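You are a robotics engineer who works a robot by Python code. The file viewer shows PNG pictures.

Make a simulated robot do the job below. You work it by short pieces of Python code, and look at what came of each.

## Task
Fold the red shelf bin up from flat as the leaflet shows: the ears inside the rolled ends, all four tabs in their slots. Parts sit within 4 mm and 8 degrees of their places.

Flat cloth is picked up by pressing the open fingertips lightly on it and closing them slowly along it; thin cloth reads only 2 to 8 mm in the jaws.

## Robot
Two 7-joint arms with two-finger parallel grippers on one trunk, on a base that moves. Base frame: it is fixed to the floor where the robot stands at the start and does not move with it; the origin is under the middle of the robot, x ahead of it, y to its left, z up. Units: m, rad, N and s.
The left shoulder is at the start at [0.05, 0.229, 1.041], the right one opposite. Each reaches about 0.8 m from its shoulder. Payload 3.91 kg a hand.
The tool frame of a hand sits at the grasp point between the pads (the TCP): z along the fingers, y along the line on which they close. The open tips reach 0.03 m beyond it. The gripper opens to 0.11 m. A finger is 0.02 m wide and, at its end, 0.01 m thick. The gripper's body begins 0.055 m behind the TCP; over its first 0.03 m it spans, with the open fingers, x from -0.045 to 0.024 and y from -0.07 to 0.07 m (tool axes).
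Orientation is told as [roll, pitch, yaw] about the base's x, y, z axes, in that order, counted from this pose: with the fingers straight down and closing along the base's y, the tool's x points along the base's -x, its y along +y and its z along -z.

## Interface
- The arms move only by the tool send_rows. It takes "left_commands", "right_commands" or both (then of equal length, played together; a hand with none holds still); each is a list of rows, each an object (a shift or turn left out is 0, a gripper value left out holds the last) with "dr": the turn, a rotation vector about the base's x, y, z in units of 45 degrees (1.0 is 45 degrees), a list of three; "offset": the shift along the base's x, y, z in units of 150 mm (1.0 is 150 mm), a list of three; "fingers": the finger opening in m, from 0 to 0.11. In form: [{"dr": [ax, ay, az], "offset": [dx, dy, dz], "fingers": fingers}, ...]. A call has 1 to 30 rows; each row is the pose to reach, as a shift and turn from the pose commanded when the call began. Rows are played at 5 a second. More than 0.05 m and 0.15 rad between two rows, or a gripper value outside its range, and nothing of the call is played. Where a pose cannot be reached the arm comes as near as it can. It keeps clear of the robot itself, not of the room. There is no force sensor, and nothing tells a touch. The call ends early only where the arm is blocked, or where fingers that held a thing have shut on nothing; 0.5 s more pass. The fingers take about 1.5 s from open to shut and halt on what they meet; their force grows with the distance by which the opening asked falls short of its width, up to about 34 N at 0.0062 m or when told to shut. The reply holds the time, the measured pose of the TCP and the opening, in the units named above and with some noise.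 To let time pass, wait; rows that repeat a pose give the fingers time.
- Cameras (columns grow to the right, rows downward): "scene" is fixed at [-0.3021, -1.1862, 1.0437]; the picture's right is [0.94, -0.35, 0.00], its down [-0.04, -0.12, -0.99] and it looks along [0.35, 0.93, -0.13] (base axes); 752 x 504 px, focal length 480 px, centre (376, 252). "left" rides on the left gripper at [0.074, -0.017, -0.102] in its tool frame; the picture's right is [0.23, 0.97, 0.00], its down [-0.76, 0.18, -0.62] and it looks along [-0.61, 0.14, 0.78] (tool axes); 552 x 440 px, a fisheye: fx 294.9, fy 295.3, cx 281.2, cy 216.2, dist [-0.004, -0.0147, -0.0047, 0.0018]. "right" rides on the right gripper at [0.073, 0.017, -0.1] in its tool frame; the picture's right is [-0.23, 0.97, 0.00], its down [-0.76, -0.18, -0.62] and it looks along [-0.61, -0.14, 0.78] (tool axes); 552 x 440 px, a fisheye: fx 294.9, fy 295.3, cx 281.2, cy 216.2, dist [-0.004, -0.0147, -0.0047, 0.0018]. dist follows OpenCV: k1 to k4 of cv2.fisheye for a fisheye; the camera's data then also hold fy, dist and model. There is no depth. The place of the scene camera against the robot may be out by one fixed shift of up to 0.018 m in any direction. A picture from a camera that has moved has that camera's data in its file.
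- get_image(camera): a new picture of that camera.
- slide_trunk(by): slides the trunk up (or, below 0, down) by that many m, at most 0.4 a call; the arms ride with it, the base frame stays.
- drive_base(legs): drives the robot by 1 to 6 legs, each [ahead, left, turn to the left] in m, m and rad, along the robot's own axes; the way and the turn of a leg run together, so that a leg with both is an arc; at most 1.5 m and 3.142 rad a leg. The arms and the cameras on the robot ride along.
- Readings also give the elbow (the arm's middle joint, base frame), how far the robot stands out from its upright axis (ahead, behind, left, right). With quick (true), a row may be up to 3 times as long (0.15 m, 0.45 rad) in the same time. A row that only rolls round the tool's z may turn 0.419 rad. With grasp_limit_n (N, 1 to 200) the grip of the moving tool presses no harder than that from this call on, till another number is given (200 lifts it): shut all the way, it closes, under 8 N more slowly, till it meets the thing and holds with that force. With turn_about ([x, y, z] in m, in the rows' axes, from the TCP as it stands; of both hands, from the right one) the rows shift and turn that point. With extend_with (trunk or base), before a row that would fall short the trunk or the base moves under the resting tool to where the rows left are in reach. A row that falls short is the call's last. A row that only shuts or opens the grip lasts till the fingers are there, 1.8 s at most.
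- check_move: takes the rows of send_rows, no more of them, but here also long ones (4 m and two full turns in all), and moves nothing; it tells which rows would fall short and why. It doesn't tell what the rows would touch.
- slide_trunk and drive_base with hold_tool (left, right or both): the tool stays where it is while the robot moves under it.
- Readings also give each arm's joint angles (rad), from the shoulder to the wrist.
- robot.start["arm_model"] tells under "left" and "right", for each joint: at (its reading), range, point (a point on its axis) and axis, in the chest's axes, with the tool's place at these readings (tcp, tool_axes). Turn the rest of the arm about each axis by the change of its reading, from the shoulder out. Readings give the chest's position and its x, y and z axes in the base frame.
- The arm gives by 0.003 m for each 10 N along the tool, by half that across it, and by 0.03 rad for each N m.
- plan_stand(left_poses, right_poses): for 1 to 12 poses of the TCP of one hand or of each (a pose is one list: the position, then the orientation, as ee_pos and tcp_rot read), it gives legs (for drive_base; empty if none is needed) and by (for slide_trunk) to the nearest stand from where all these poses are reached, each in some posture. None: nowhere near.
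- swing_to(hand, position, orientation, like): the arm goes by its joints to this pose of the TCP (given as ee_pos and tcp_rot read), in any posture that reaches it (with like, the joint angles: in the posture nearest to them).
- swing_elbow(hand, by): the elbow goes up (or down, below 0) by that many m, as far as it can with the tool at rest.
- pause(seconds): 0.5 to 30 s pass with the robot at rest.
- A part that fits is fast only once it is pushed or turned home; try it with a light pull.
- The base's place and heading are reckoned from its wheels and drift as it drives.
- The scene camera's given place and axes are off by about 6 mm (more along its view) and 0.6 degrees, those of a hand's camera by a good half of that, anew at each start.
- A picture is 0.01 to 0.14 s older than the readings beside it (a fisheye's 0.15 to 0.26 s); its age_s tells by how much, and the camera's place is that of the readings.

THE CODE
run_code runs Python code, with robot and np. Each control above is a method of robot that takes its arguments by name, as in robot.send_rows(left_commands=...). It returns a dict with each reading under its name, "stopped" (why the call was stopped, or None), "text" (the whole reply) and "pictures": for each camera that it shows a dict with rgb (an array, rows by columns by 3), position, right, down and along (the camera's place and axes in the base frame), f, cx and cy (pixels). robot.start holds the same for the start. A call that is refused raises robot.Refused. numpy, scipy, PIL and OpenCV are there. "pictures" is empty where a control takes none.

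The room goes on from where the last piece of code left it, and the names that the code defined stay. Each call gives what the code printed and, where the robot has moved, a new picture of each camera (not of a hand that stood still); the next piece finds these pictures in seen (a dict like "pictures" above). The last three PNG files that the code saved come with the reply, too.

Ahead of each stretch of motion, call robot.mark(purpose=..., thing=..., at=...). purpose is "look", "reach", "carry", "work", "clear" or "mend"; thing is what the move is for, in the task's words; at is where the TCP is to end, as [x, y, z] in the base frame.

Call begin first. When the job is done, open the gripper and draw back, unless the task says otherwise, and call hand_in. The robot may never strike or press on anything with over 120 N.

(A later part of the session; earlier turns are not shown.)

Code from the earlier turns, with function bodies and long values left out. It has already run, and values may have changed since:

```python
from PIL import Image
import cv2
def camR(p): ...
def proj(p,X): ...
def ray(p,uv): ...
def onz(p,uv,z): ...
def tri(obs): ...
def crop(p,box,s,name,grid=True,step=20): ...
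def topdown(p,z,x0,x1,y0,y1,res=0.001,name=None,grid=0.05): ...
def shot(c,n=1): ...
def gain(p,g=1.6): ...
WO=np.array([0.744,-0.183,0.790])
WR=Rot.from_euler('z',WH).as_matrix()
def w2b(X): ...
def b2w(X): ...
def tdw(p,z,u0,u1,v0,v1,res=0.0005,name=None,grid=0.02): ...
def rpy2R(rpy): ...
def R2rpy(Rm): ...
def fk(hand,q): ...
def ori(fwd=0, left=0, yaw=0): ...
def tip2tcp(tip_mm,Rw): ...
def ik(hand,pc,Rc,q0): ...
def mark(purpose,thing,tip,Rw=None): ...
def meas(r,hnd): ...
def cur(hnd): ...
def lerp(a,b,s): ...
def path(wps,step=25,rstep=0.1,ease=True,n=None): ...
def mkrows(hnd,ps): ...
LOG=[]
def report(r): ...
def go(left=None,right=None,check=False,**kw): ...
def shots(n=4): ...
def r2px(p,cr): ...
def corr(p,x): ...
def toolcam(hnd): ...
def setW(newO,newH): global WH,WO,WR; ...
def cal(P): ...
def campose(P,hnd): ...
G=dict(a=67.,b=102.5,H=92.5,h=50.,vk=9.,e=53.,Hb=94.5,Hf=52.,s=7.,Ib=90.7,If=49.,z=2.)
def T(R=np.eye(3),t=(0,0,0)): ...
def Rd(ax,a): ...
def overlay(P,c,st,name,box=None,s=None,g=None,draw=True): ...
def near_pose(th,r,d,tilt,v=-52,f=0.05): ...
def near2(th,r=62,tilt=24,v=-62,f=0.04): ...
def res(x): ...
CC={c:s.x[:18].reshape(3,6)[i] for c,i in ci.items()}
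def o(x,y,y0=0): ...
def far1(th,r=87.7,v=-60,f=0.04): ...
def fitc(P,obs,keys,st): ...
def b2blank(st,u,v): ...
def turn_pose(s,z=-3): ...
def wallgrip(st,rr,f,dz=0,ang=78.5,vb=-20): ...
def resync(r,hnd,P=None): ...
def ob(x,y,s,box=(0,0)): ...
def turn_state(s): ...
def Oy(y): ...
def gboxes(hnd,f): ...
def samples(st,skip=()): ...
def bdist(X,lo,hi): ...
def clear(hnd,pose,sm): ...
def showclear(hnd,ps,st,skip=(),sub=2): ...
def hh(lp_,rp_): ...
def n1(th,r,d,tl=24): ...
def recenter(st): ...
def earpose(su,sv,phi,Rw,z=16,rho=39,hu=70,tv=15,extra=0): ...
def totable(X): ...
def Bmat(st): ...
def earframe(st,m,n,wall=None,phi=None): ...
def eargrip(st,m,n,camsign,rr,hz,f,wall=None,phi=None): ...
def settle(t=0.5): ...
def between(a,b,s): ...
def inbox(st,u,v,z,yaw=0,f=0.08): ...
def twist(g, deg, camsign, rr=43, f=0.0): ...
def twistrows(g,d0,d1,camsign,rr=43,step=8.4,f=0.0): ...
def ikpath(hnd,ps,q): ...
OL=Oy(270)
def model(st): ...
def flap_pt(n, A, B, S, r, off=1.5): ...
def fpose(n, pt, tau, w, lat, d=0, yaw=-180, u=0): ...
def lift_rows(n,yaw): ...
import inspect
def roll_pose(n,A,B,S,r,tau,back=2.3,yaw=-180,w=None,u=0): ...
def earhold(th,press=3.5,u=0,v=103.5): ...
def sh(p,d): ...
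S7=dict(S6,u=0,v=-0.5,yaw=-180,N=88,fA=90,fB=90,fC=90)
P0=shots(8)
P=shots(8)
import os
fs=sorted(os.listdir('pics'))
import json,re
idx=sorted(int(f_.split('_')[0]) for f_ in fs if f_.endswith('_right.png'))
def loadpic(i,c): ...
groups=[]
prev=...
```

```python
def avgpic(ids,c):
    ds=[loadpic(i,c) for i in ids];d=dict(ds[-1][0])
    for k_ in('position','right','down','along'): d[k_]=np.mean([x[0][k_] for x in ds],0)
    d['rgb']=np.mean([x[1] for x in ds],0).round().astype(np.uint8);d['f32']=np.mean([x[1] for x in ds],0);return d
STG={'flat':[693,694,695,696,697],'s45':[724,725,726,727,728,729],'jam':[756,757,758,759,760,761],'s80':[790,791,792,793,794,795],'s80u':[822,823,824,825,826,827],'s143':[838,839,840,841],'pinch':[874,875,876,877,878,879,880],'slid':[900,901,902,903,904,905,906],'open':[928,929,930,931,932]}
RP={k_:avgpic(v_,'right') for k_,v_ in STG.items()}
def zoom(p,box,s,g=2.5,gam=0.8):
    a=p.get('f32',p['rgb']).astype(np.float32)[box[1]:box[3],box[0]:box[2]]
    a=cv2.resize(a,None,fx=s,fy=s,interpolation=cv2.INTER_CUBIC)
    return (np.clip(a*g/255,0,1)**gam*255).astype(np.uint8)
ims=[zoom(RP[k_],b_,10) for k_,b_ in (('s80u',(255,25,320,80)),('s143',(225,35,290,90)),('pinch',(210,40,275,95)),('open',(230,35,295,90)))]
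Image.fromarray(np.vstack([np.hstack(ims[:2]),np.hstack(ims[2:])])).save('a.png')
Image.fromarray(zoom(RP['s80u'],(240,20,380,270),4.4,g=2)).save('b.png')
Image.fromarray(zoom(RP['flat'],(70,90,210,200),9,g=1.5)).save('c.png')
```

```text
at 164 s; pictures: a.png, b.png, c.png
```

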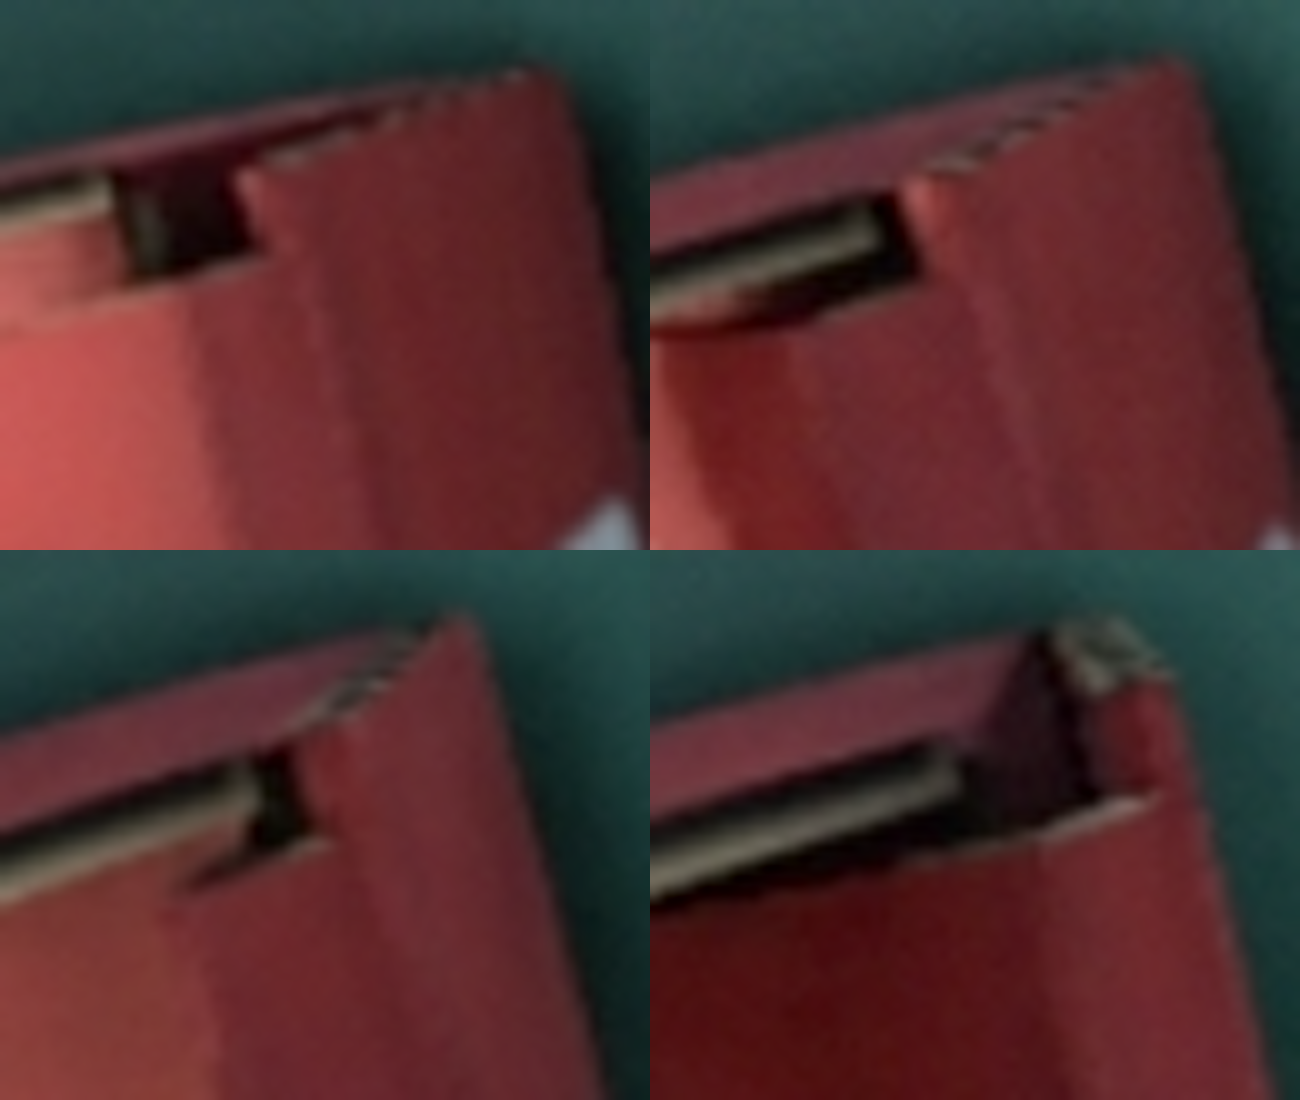

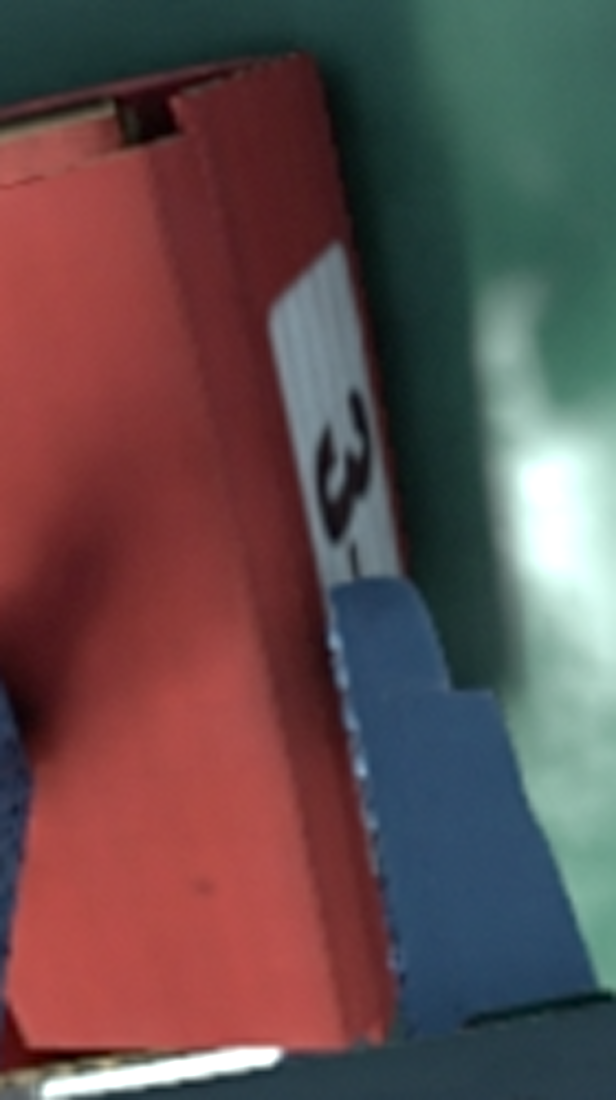

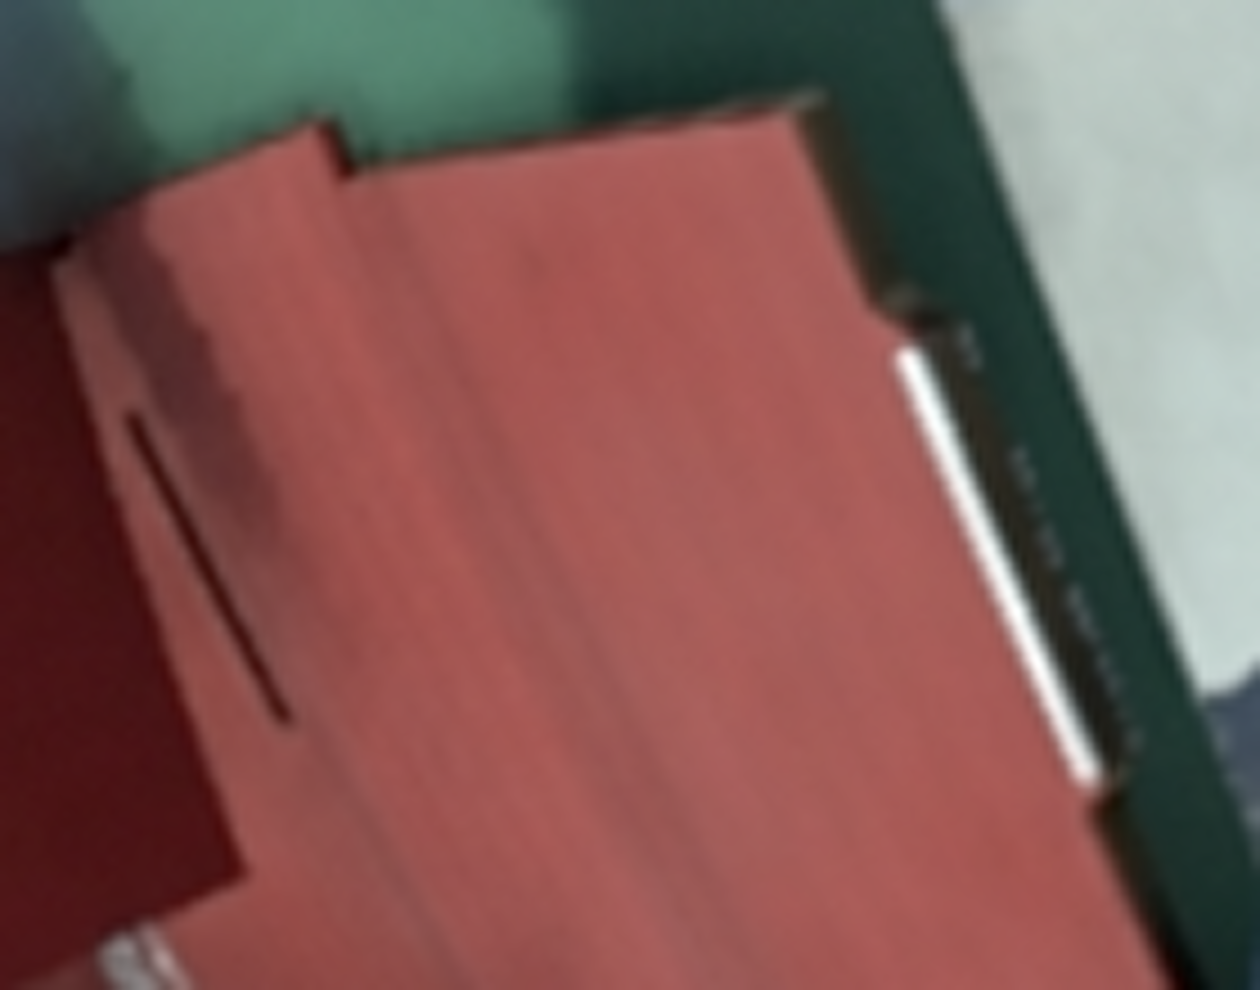

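```python
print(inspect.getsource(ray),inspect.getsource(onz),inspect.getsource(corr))
def bp(p,c,uv,z):
    q=corr(p,CC[c]);d=WR.T@ray(q,np.array(uv,float));c0=b2w(q['position'])*1000
    return c0+d*(z-c0[2])/d[2]
def zz(box,x,y,s=10): return (box[0]+(x+.5)/s-.5,box[1]+(y+.5)/s-.5)
for k_,b_,pts in (('s80u',(255,25),dict(wall=(112,185),B=(265,262),C=(180,288),Aout=(550,65))),('s143',(225,35),dict(wall=(228,222),B=(278,282),C=(150,320),Aout=(540,62))),('pinch',(210,40),dict(wall=(252,235),B=(330,290),C=(185,340),Cout=(160,360),Aout=(475,65),Bin=(300,255))),('open',(230,35),dict(wall=(308,220),B=(500,248),C=(385,285),Bin=(450,250),Bout=(550,230)))):
    p=RP[k_];print(k_,'cam',np.round(b2w(corr(p,CC['right'])['position'])*1000,1),{n:np.round(bp(p,'right',zz(b_,*xy),{'wall':51.5,'Aout':1.5}.get(n,54)),1).tolist() for n,xy in pts.items()})
idl=sorted(int(f_.split('_')[0]) for f_ in fs if f_.endswith('_left.png'));print([i for i in idl if 670<i<705])
```

```text
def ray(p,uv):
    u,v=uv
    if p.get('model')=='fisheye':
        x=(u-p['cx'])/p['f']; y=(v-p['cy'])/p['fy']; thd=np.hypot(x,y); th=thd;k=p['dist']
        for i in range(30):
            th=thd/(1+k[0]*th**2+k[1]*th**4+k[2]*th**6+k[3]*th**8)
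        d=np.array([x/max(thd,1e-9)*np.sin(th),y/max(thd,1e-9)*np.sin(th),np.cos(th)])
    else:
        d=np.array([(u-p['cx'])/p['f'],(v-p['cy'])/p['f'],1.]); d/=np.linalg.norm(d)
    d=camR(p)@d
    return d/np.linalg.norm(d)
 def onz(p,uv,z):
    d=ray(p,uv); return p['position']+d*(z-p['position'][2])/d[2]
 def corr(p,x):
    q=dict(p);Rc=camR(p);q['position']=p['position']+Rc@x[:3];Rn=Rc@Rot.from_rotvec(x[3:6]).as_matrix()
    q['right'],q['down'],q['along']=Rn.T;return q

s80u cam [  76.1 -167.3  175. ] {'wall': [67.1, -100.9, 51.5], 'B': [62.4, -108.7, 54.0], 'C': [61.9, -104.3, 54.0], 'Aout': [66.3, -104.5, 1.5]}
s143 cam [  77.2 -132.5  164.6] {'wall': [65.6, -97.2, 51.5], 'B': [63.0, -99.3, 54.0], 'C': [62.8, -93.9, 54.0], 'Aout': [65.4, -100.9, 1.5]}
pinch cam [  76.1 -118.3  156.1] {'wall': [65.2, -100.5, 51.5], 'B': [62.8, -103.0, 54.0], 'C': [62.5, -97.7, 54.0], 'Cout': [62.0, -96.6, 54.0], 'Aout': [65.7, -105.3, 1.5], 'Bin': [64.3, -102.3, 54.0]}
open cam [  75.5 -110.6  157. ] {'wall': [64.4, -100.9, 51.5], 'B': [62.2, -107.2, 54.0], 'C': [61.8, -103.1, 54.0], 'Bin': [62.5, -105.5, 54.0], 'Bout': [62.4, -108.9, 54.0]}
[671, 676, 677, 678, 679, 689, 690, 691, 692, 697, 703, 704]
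at 164 s; pictures: none, as the robot has not moved
```

```python
def shotf(c,n=16):
    ps=[robot.get_image(camera=c)['pictures'][c] for _ in range(n)];d=dict(ps[-1])
    for k_ in('position','right','down','along'): d[k_]=np.mean([x[k_] for x in ps],0)
    d['f32']=np.mean([x['rgb'] for x in ps],0);d['rgb']=d['f32'].round().astype(np.uint8);return d
P={c:shotf(c,12) for c in('scene','left','right')}
Image.fromarray(zoom(P['right'],(180,30,340,160),8,g=2.6)).save('a.png')
Image.fromarray(zoom(P['right'],(200,160,360,290),8,g=2.6)).save('b.png')
Image.fromarray(zoom(P['scene'],(628,274,700,310),18,g=2.2)).save('c.png')
```

```text
at 164 s; pictures: a.png, b.png, c.png
```

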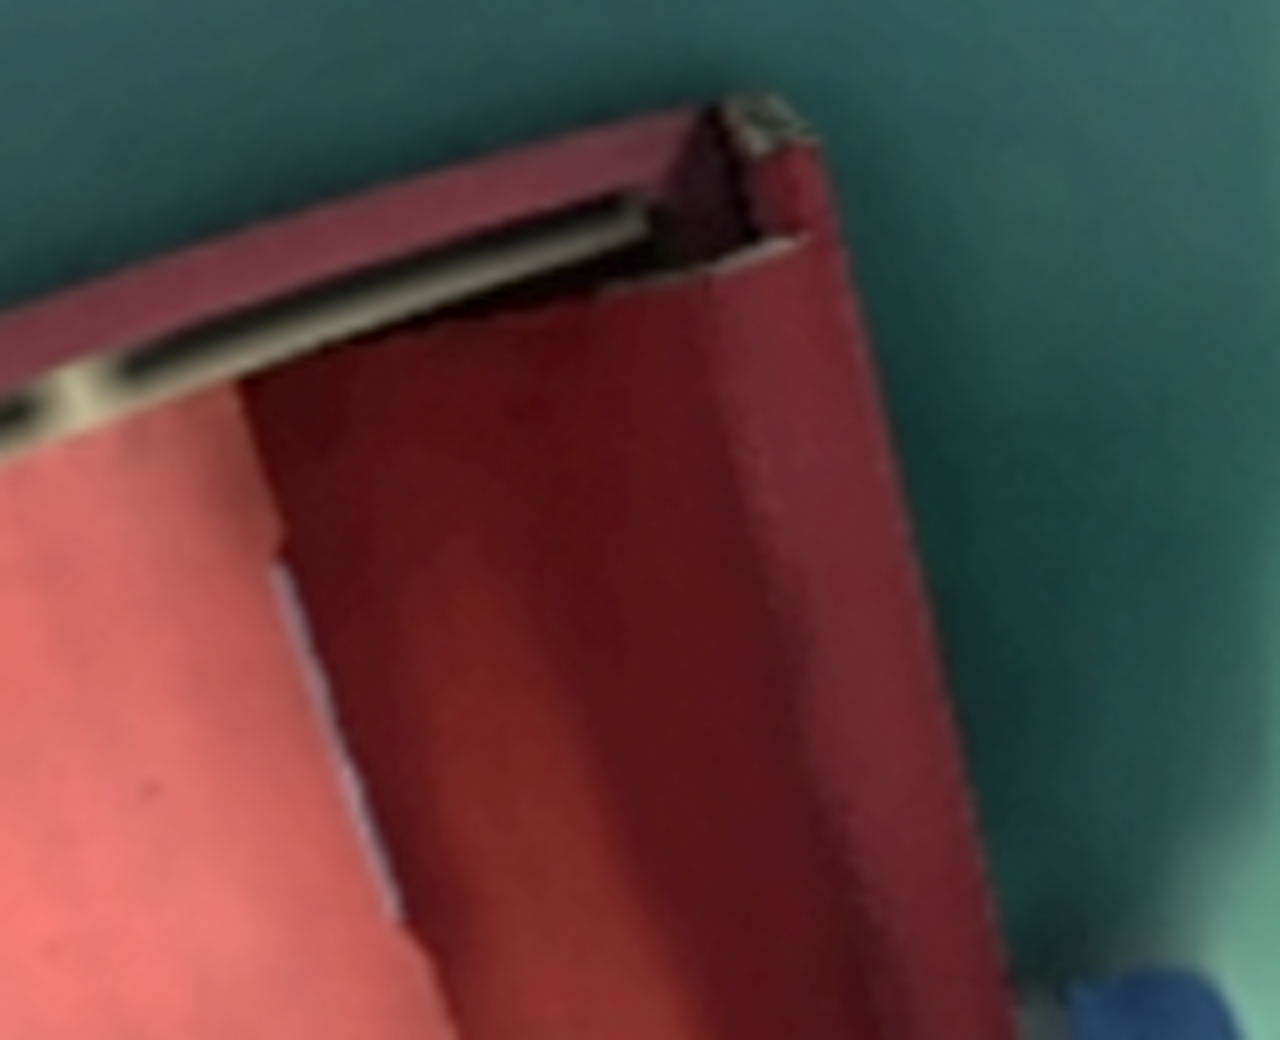

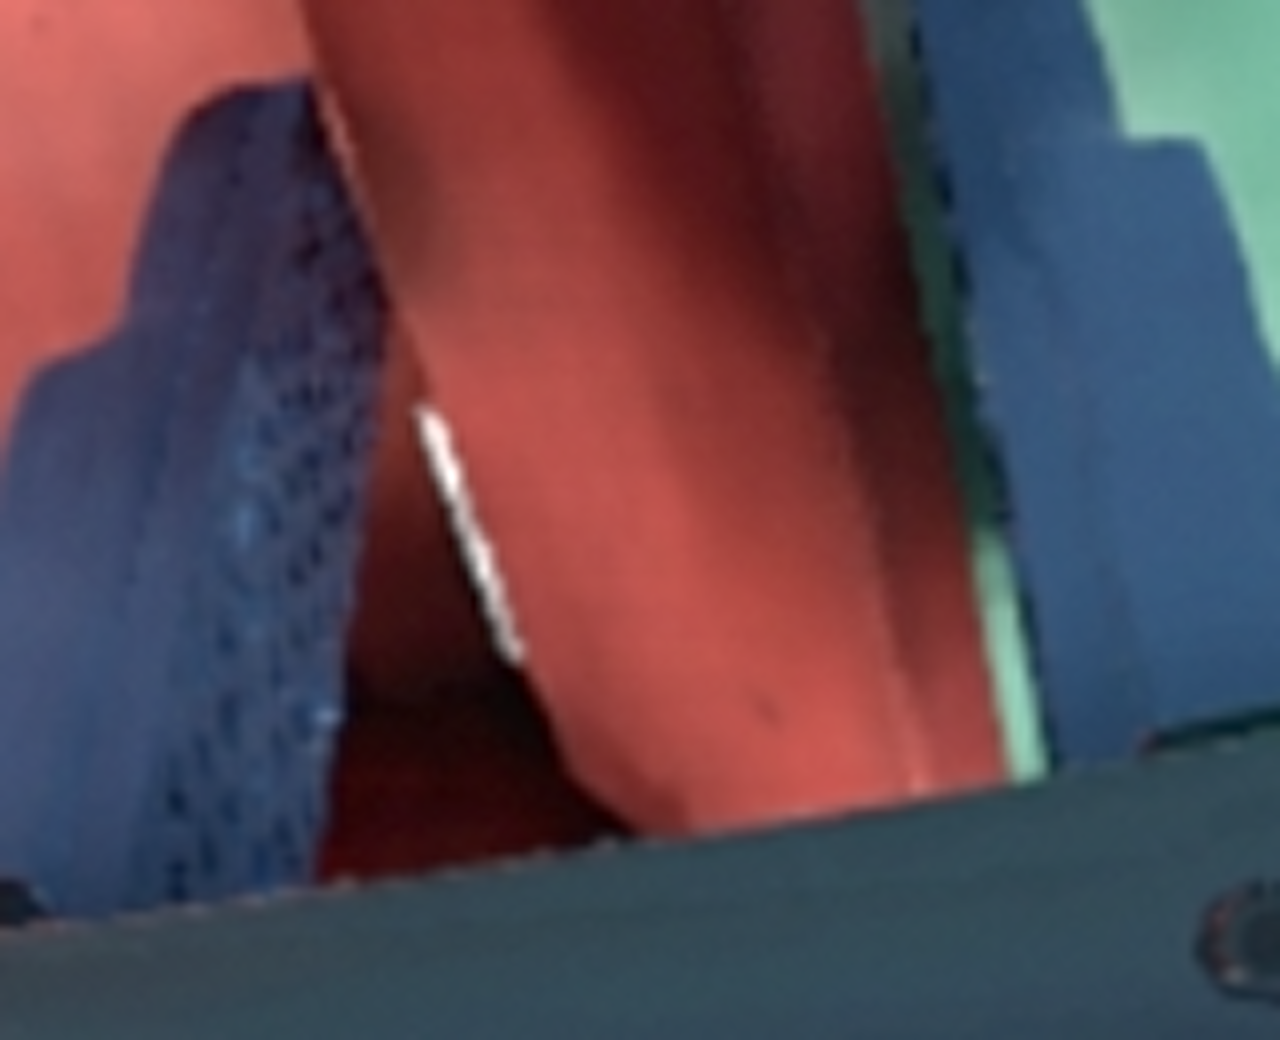

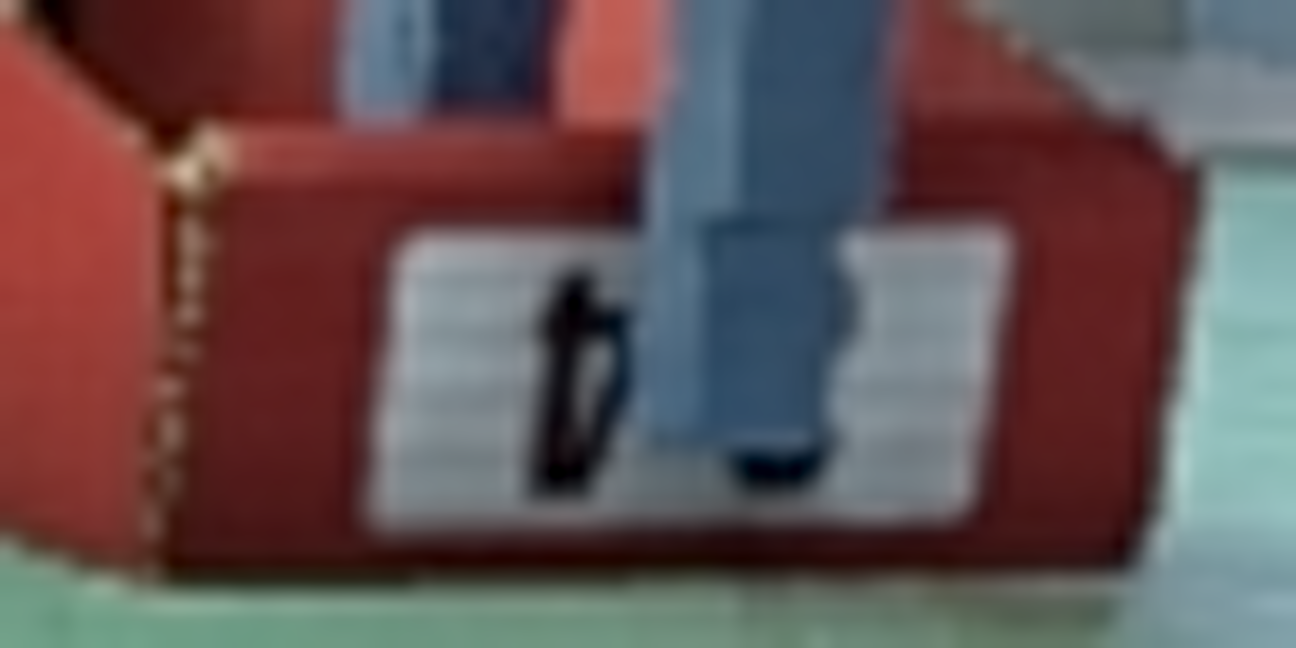

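```python
def prof(p,c,u0,u1,v0,v1,z=3.0,dv=0.1):
    us=np.arange(u0,u1,0.25);vs=np.arange(v0,v1,dv)
    X=np.stack([*np.meshgrid(us,vs,indexing='ij'),np.full((len(us),len(vs)),z)],-1)
    uv=proj(corr(p,CC[c]),w2b(X/1000)).astype(np.float32)
    return vs,cv2.remap(p['f32'].astype(np.float32),uv[...,0],uv[...,1],cv2.INTER_CUBIC)
pf=avgpic([665,666,667,668,669,671,680,681,682,683],'right')
vs,a=prof(pf,'right',-70,70,-220,-85,dv=0.125)
g=a[...,0];g2=g/cv2.GaussianBlur(g,(0,0),30);im=np.clip((cv2.GaussianBlur(g2,(0,0),sigmaX=1,sigmaY=8)-1)*1500+128,0,255).astype(np.uint8)
im=np.vstack([cv2.cvtColor(im,cv2.COLOR_GRAY2RGB),np.clip(a*1.7,0,255).astype(np.uint8)])
for v_ in range(-220,-85,10): cv2.putText(im,str(v_),(int((v_+220)*8),575),0,.4,(255,255,0),1);cv2.line(im,(int((v_+220)*8),550),(int((v_+220)*8),570),(255,255,0),1)
Image.fromarray(im).save('a.png')
pr_=g2[200:360].mean(0)
from scipy.signal import find_peaks
pk,_=find_peaks(-pr_,prominence=0.01);print([(round(vs[i],1),round(float(pr_[i]),3)) for i in pk])
```

```text
[(np.float64(-208.6), 0.856), (np.float64(-198.5), 0.99), (np.float64(-192.5), 0.991), (np.float64(-183.5), 0.989), (np.float64(-175.5), 0.989), (np.float64(-160.9), 0.957), (np.float64(-154.4), 0.971), (np.float64(-144.0), 0.899), (np.float64(-132.2), 0.735), (np.float64(-124.0), 0.557), (np.float64(-117.2), 1.173), (np.float64(-109.9), 0.644), (np.float64(-99.2), 0.987), (np.float64(-95.6), 1.045)]
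at 164 s; pictures: a.png
```

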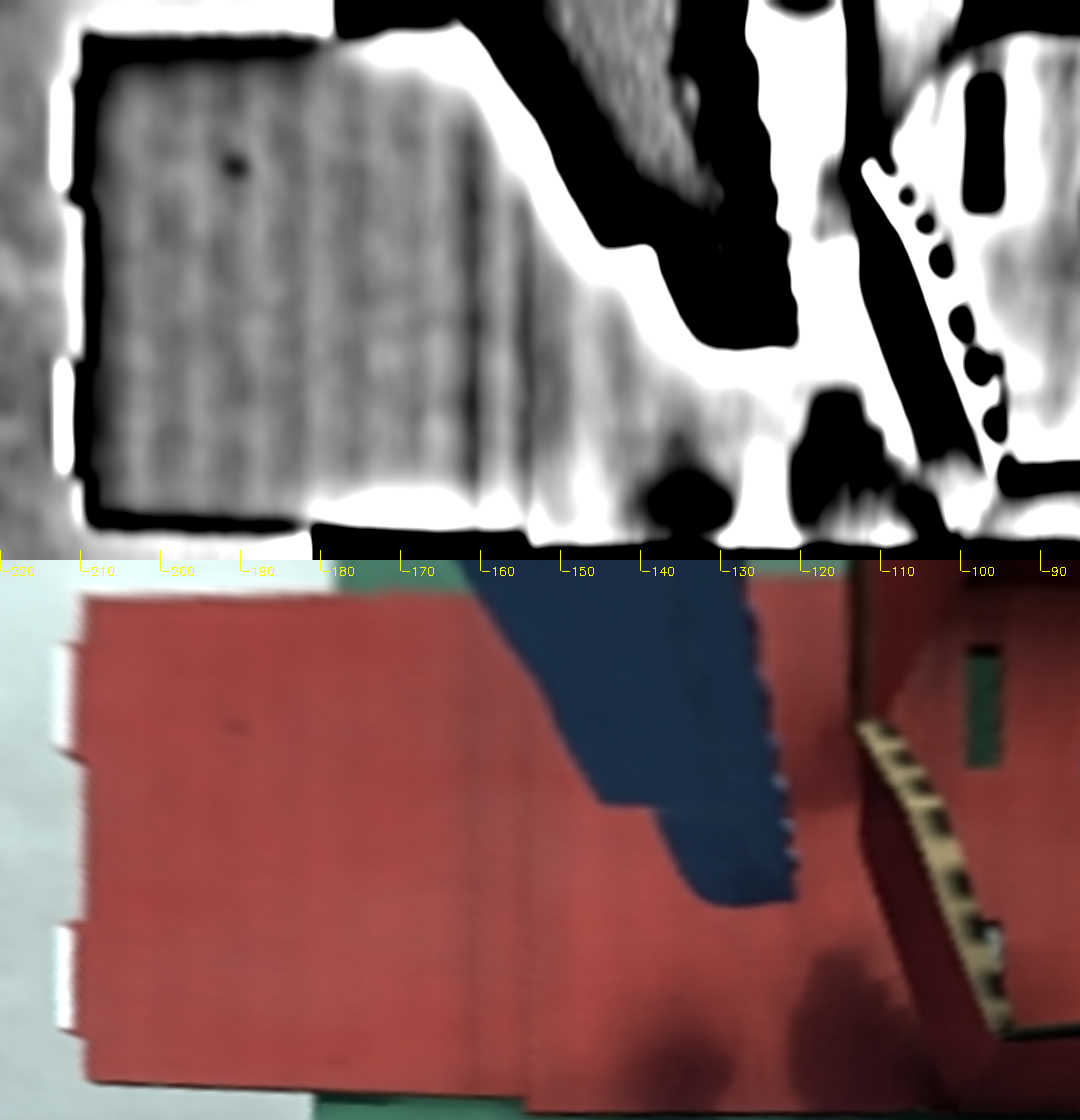

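```python
G['s']=6.5;G['If']=48.7;G['Hf']=51.5
box=(630,232,705,310);s_=13
im=zoom(P['scene'],box,s_,g=2.4)
tipR=campose(P,'right');RwR=cur('right')[1];ps_=corr(P['scene'],CC['scene'])
def tool2px(X): return (proj(ps_,w2b((tipR+np.array(X,float)@RwR.T)/1000))-box[:2]+.5)*s_
im2=im.copy()
for lo,hi in (((-25,-56,-140),(25,56,-85)),((-45,-20,-130),(-25,20,-95)),((-10,19,-25),(10,29,0))):
    V=np.array([[x,y,z] for x in(lo[0],hi[0]) for y in(lo[1],hi[1]) for z in(lo[2],hi[2])]);uv=tool2px(V)
    for i in range(8):
        for j in range(i):
            if (V[i]!=V[j]).sum()==1: cv2.line(im2,tuple(int(x) for x in uv[i]),tuple(int(x) for x in uv[j]),(255,255,0),1,cv2.LINE_AA)
Image.fromarray(im).save('a.png');Image.fromarray(im2).save('b.png');print(tipR,RwR)
```

```text
[ -1.871  -91.5932  20.9385] [[ 1.  0.  0.]
 [ 0. -1.  0.]
 [ 0.  0. -1.]]
at 164 s; pictures: a.png, b.png
```

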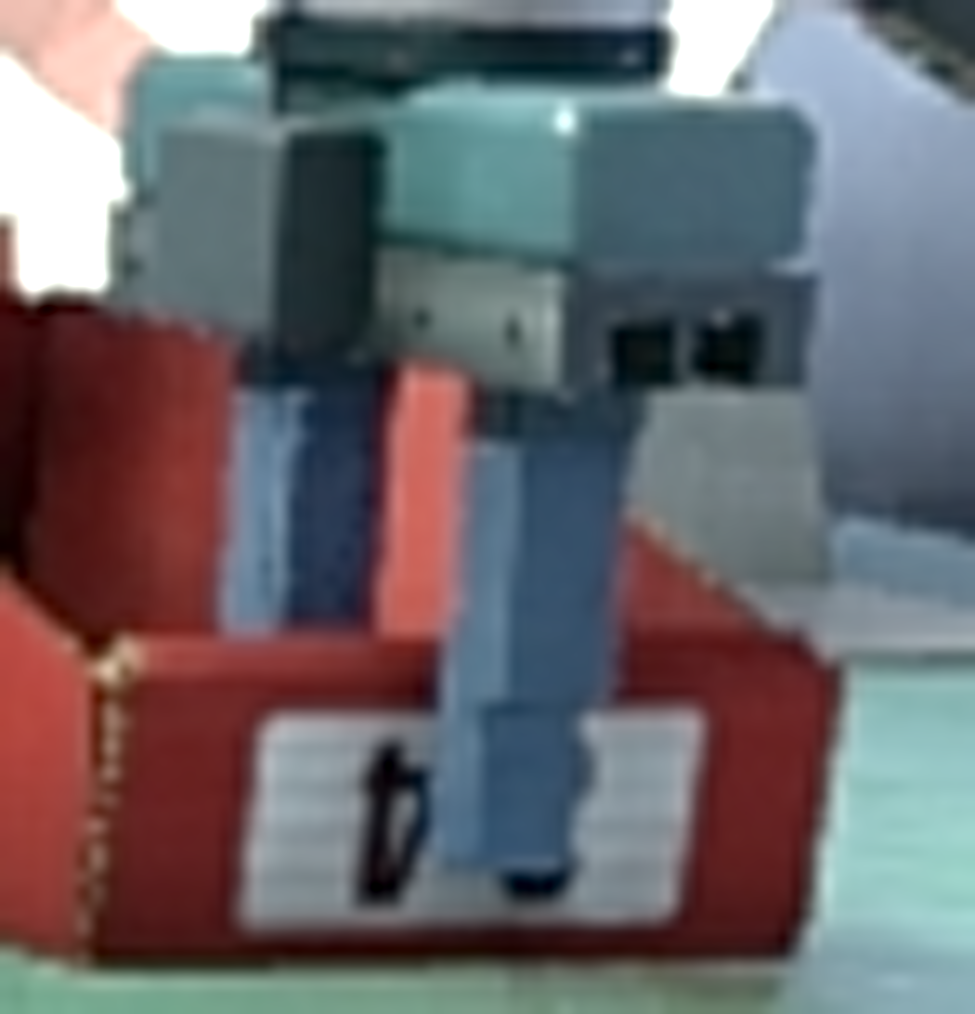

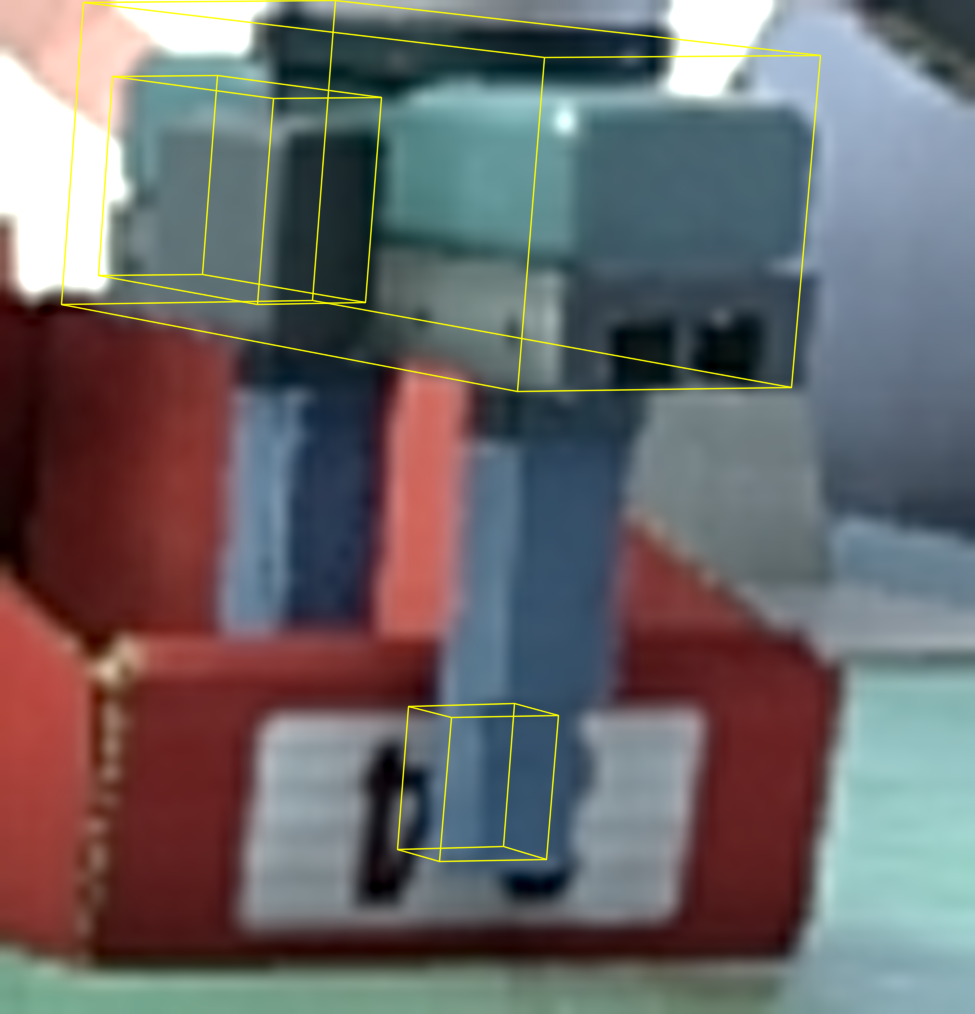

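```python
def gboxes(hnd,f):
    w=f*500;cy=-17 if hnd=='left' else 17
    B={'body':((-24,-56,-150),(24,56,-85)),'heel':((-45,-17,-126),(-24,17,-89)),'hull':((-35,-36,-130),(-24,36,-87)),'cam':((52,cy-18,-155),(98,cy+18,-112)),'wrist':((-42,-42,-262),(42,42,-150))}
    for sg in(1,-1):
        for n,t,z0,z1 in(('tip',10,-25,0),('fin',15,-85,-25)):
            ys=sorted([sg*w,sg*(w+t)]);B[n+'%+d'%sg]=((-10,ys[0],z0),(10,ys[1],z1))
    return {k_:(np.array(a,float),np.array(b,float)) for k_,(a,b) in B.items()}
S8=dict(S7,v=-1,fA=85,fB=40,fC=107,N=87.5,F=90)
PS=lambda t,phi,tau,w,yaw=-180:(np.array(t,float),ori(phi,tau,yaw),w/1000)
rp=path([cur('right'),PS((3,-90.5,17),3,0,38),PS((38,-92.5,16),32,-3,38)],step=10,rstep=0.1)
rc=[PS((38,-96,15),33.5,-4.5,27),PS((38,-99.5,14),34.5,-5,18),PS((38,-102,13),35,-5,0)]
showclear('right',rp+rc+[PS((38,-102,12),37.6,-5,13)],S8,skip=('fA','fB','fC','eFN','eFF','tf1','tf-1'))
showclear('right',rp+rc+[PS((38,-102,12),37.6,-5,13)],S8,skip=('floor','fA','fB','fC','eFN','eFF','tf1','tf-1'))
print([hh(cur('left'),p) for p in rp+rc])
go(right=rp+rc+[PS((38,-102,0),42,-5,0)],check=True)
overlay(P,'left',S8,'c.png',g=2.6,draw=False);
```

```text
right 14 tip-1 floor | 12.2 tip-1 floor | 10.9 tip-1 floor | 9.6 tip-1 floor | 8.2 tip-1 floor | 6.9 tip-1 floor | 6.3 tip-1 floor | 4.7 tip-1 floor | 3.7 tip-1 floor | 3.8 tip-1 floor | 1.8 tip-1 floor
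right 39.2 hull F | 35 heel F | 29.8 heel F | 24.8 heel F | 20.6 heel F | 17.6 heel F | 15.8 heel F | 12.9 heel F | 11.3 heel F | 10.6 heel F | 5.6 heel F
[93, 92, 91, 90, 90, 90, 90, 92, 95, 98]
11 rows: every row is in reach
at 164 s; pictures: scene, c.png
```

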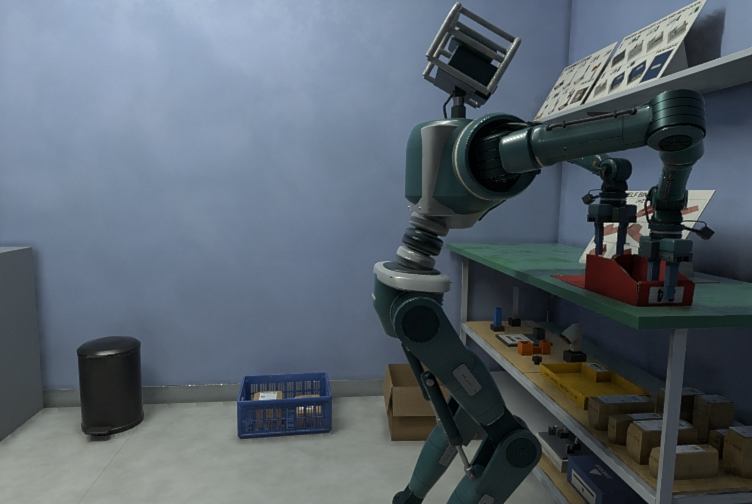

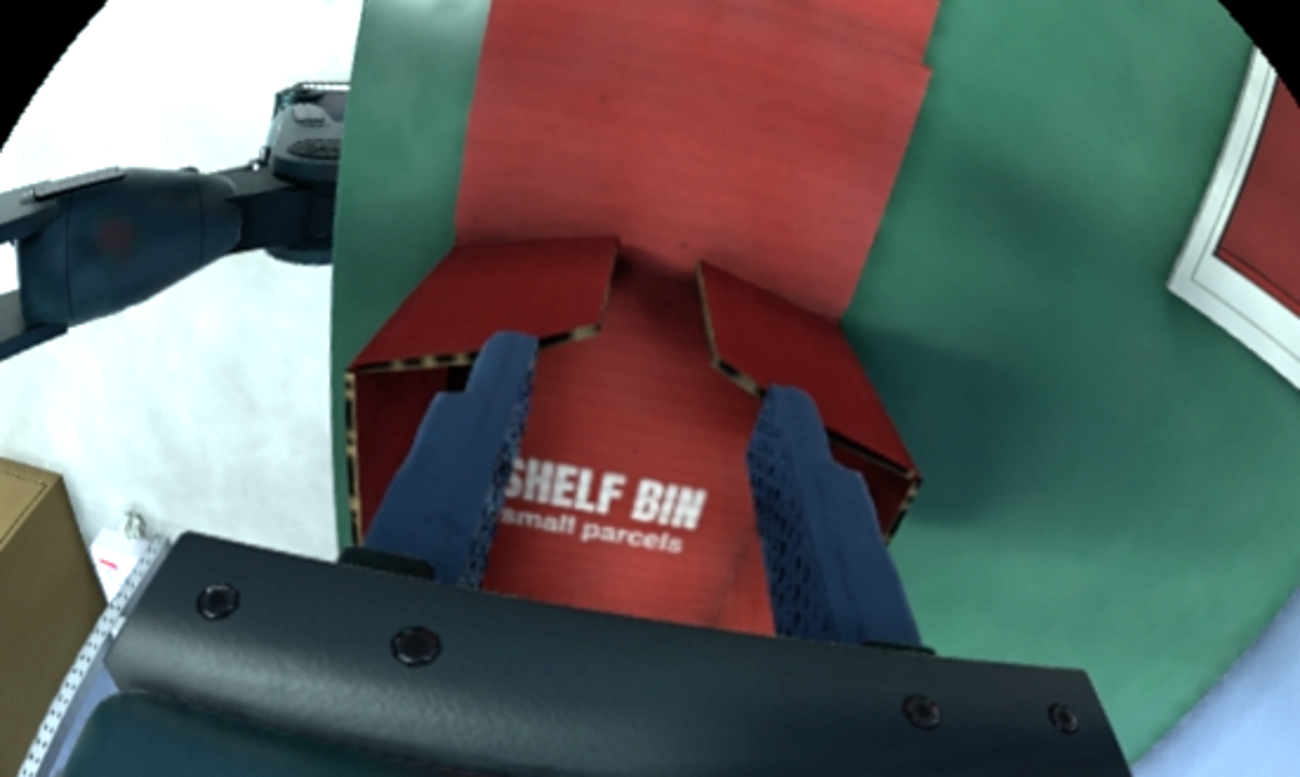

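```python
rp=path([cur('right'),PS((3,-90.5,17),3,0,38),PS((42,-92.5,17),32,-3,38)],step=10,rstep=0.1)
rc=[PS((42,-96,16),33.5,-4.5,27),PS((42,-99.5,15),34.5,-5,18),PS((42,-102,14.5),35.5,-5,0),PS((42,-102,14.5),35.5,-5,0)]
l1=(np.array([-2,103,83]),OL,cur('left')[2])
mark('mend','inner panel of the low end wall, tabs into slots',rc[-1][0],rc[-1][1])
r=go(left=[l1],right=rp+rc[:3])
P=settle()
S8=dict(S8,fA=90,fB=70,fC=110)
def band(P_,name=None): return zoom(P_['scene'],(628,274,700,310),18,g=2.2)
P['scene']=shotf('scene',12)
Image.fromarray(np.vstack([band(P0),band(P)])).save('a.png')
overlay(P,'right',S8,'b.png',g=2.3,draw=False);overlay(P,'scene',S8,'c.png',box=(570,215,720,320),g=2.2,draw=False);
```

```text
["left joints allow a turn about the tool's z of: [5.934, -0.175]", "right joints allow a turn about the tool's z of: [1.745, -4.712]"]
left tip [ -0.3 102.2  91.2] err [ 1.7 -0.8  8.2] rot err [ 0.1 -0.2  0.3] grip 0.0489 q [1.915, 0.035, -2.037, 1.494, -1.162, 1.176, 2.873]
right tip [  42.5 -102.6   18.4] err [ 0.5 -0.6  3.9] rot err [-0.4 -0.3  0.4] grip 0.0506 q [1.695, 0.958, -2.183, 2.138, -2.515, 1.063, 1.522]
t 166.9 stopped None chest [-439.8  145.7  321.4]
left tip [ -0.1 102.7  91.3] err [ 1.9 -0.3  8.3] rot err [ 0.1 -0.2  0.3] grip 0.0489
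right tip [  41.5 -102.1   17.9] err [-0.5 -0.1  3.4] rot err [-0.4 -0.3  0.4] grip 0.0506
at 167 s; pictures: scene, right, a.png, b.png, c.png
```

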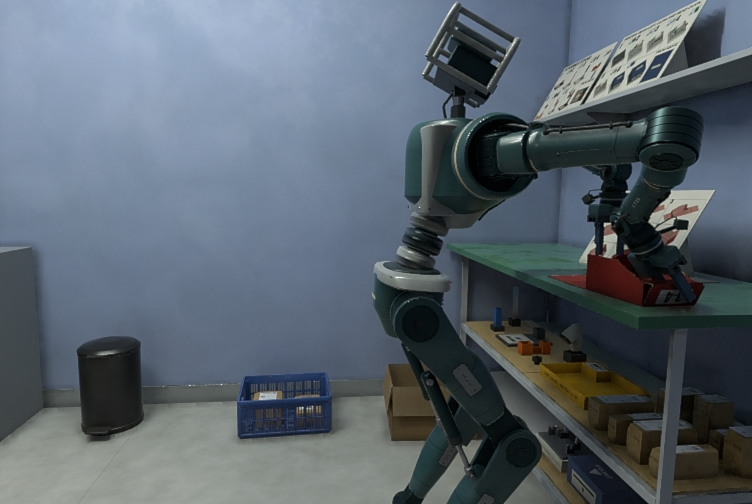

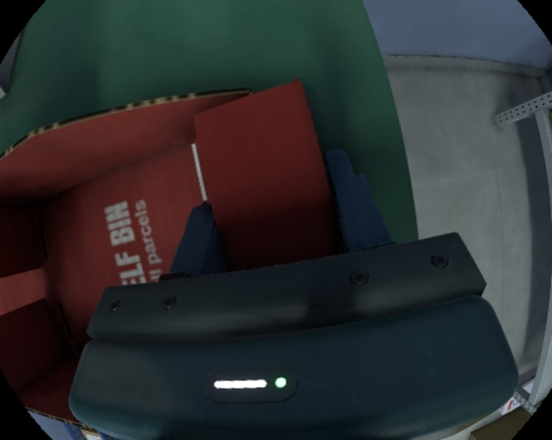

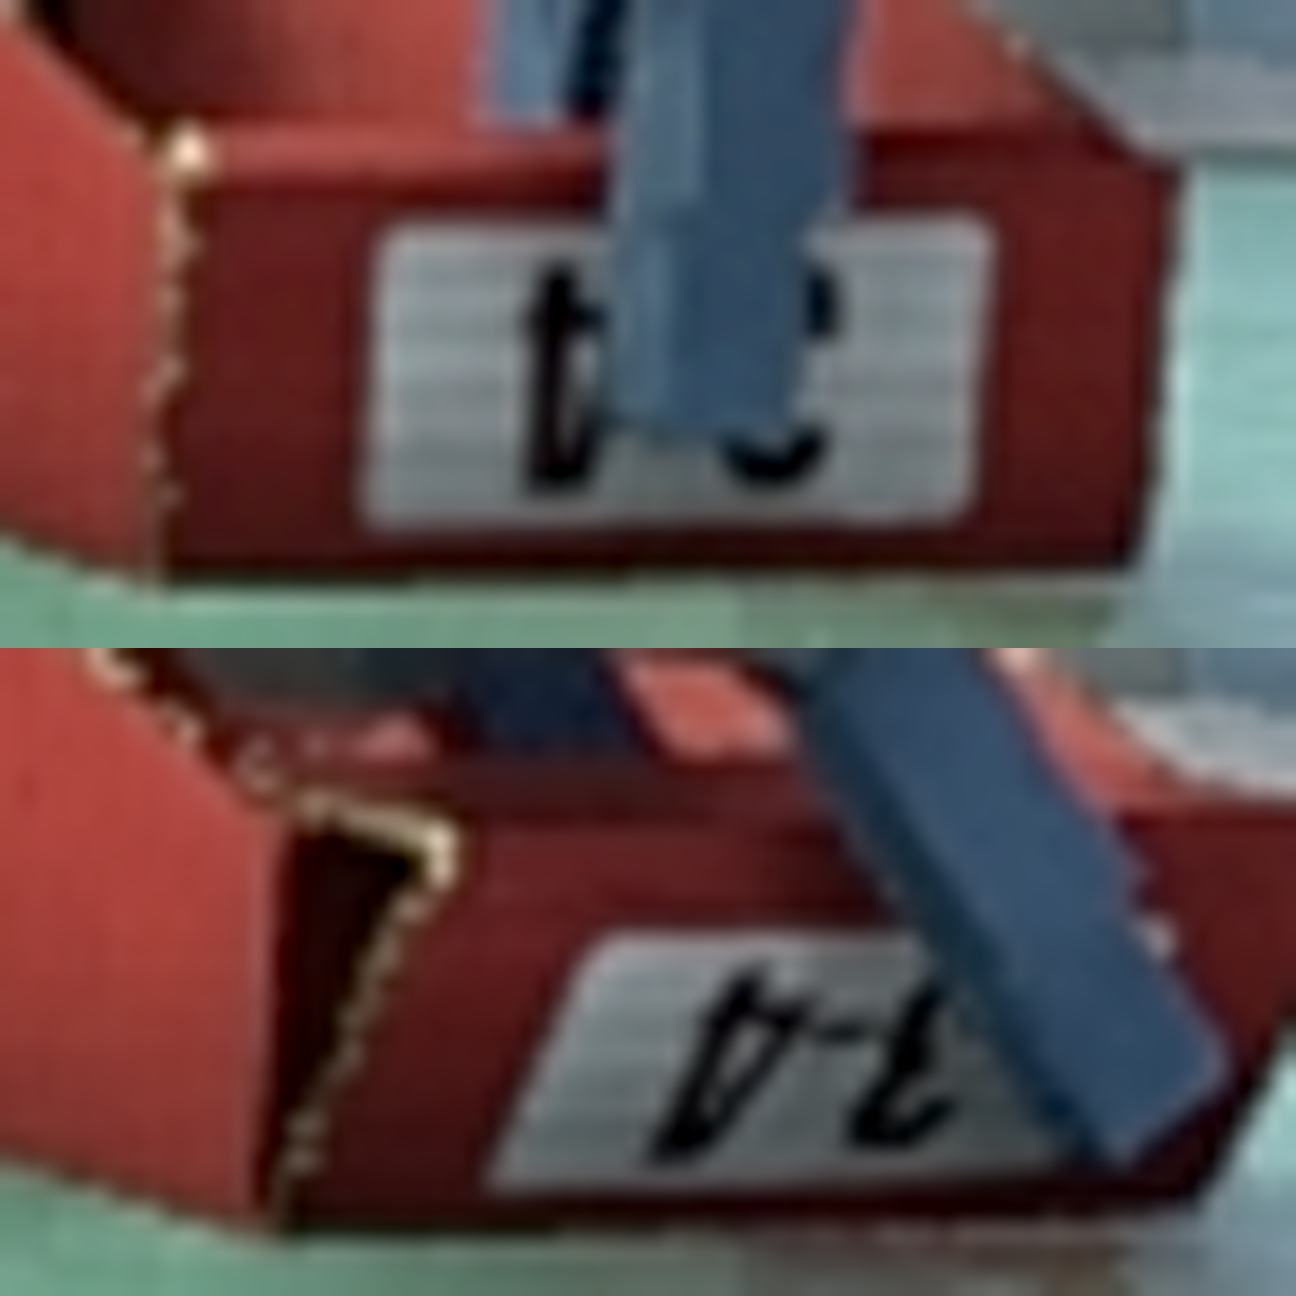

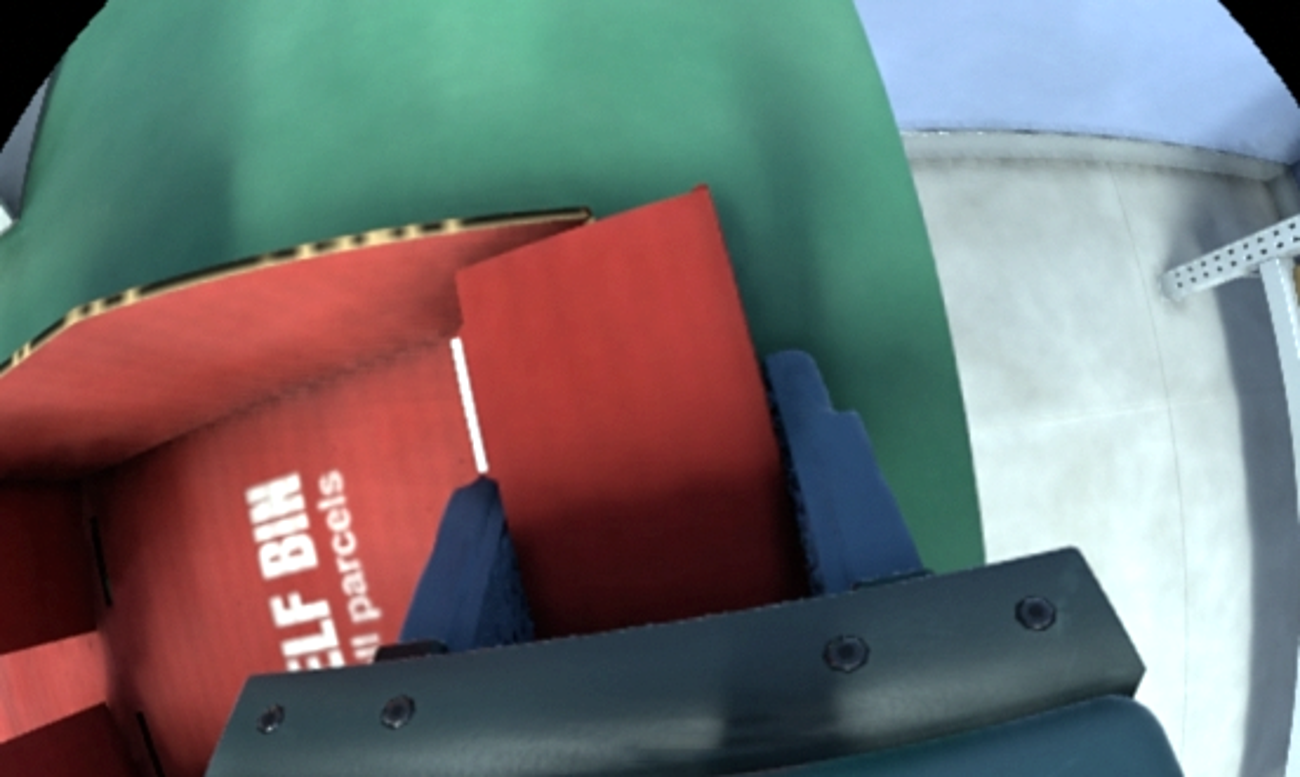

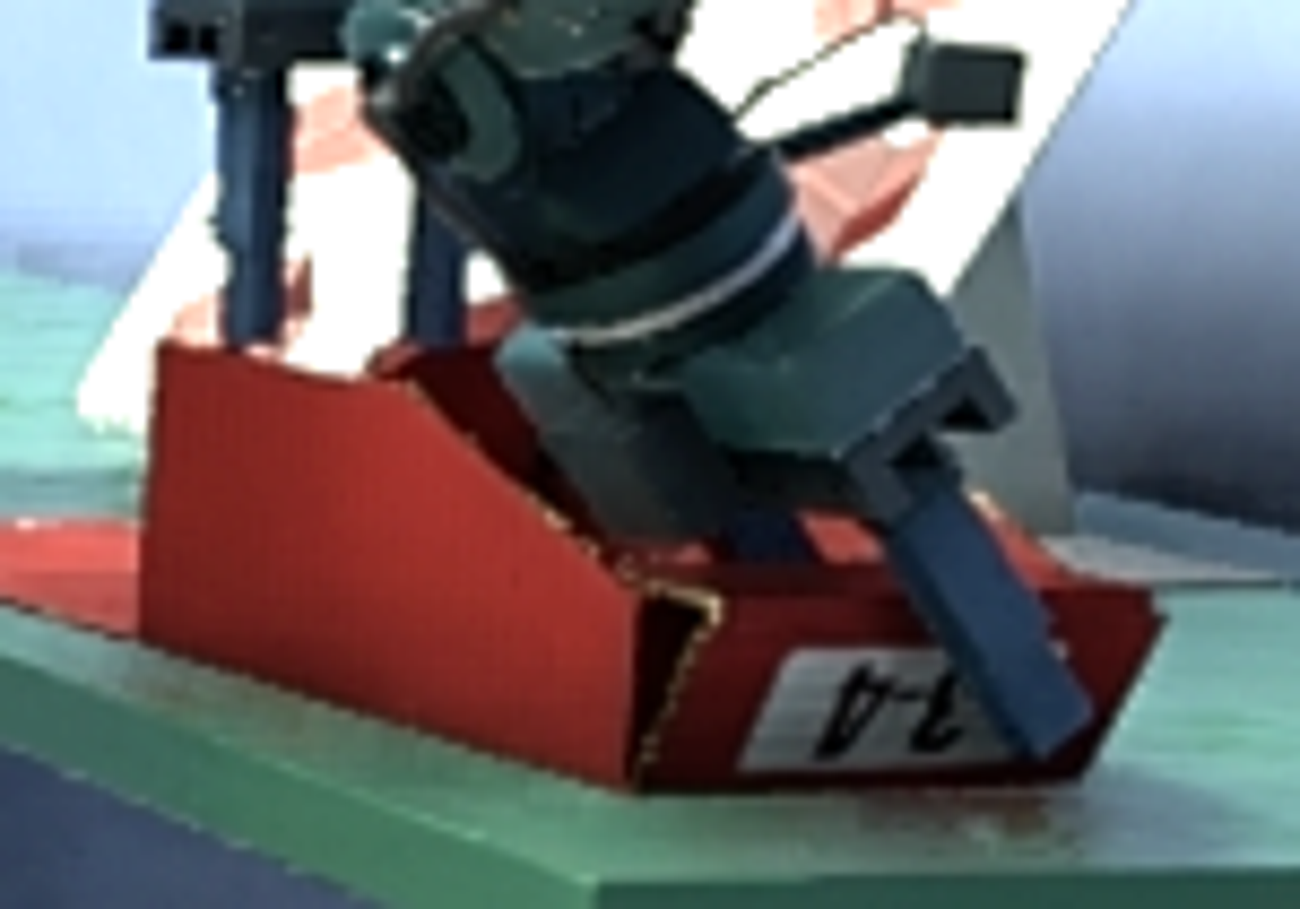

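```python
P={c:shotf(c,8) for c in('scene','left','right')};PA=P
print(campose(P,'right'),campose(P,'left'))
S9=dict(S8,fA=68,fB=30,fC=70)
overlay(P,'right',S9,'b.png',box=(0,40,400,440),g=2.6,draw=False,s=2.5);overlay(P,'left',S9,'c.png',g=2.6)
Image.fromarray(zoom(P['scene'],(628,268,712,310),15,g=2.4)).save('a.png')
```

```text
[  40.5406 -101.6085   17.476 ] [  0.1258 103.1536  91.3476]
at 167 s; pictures: b.png, c.png, a.png
```

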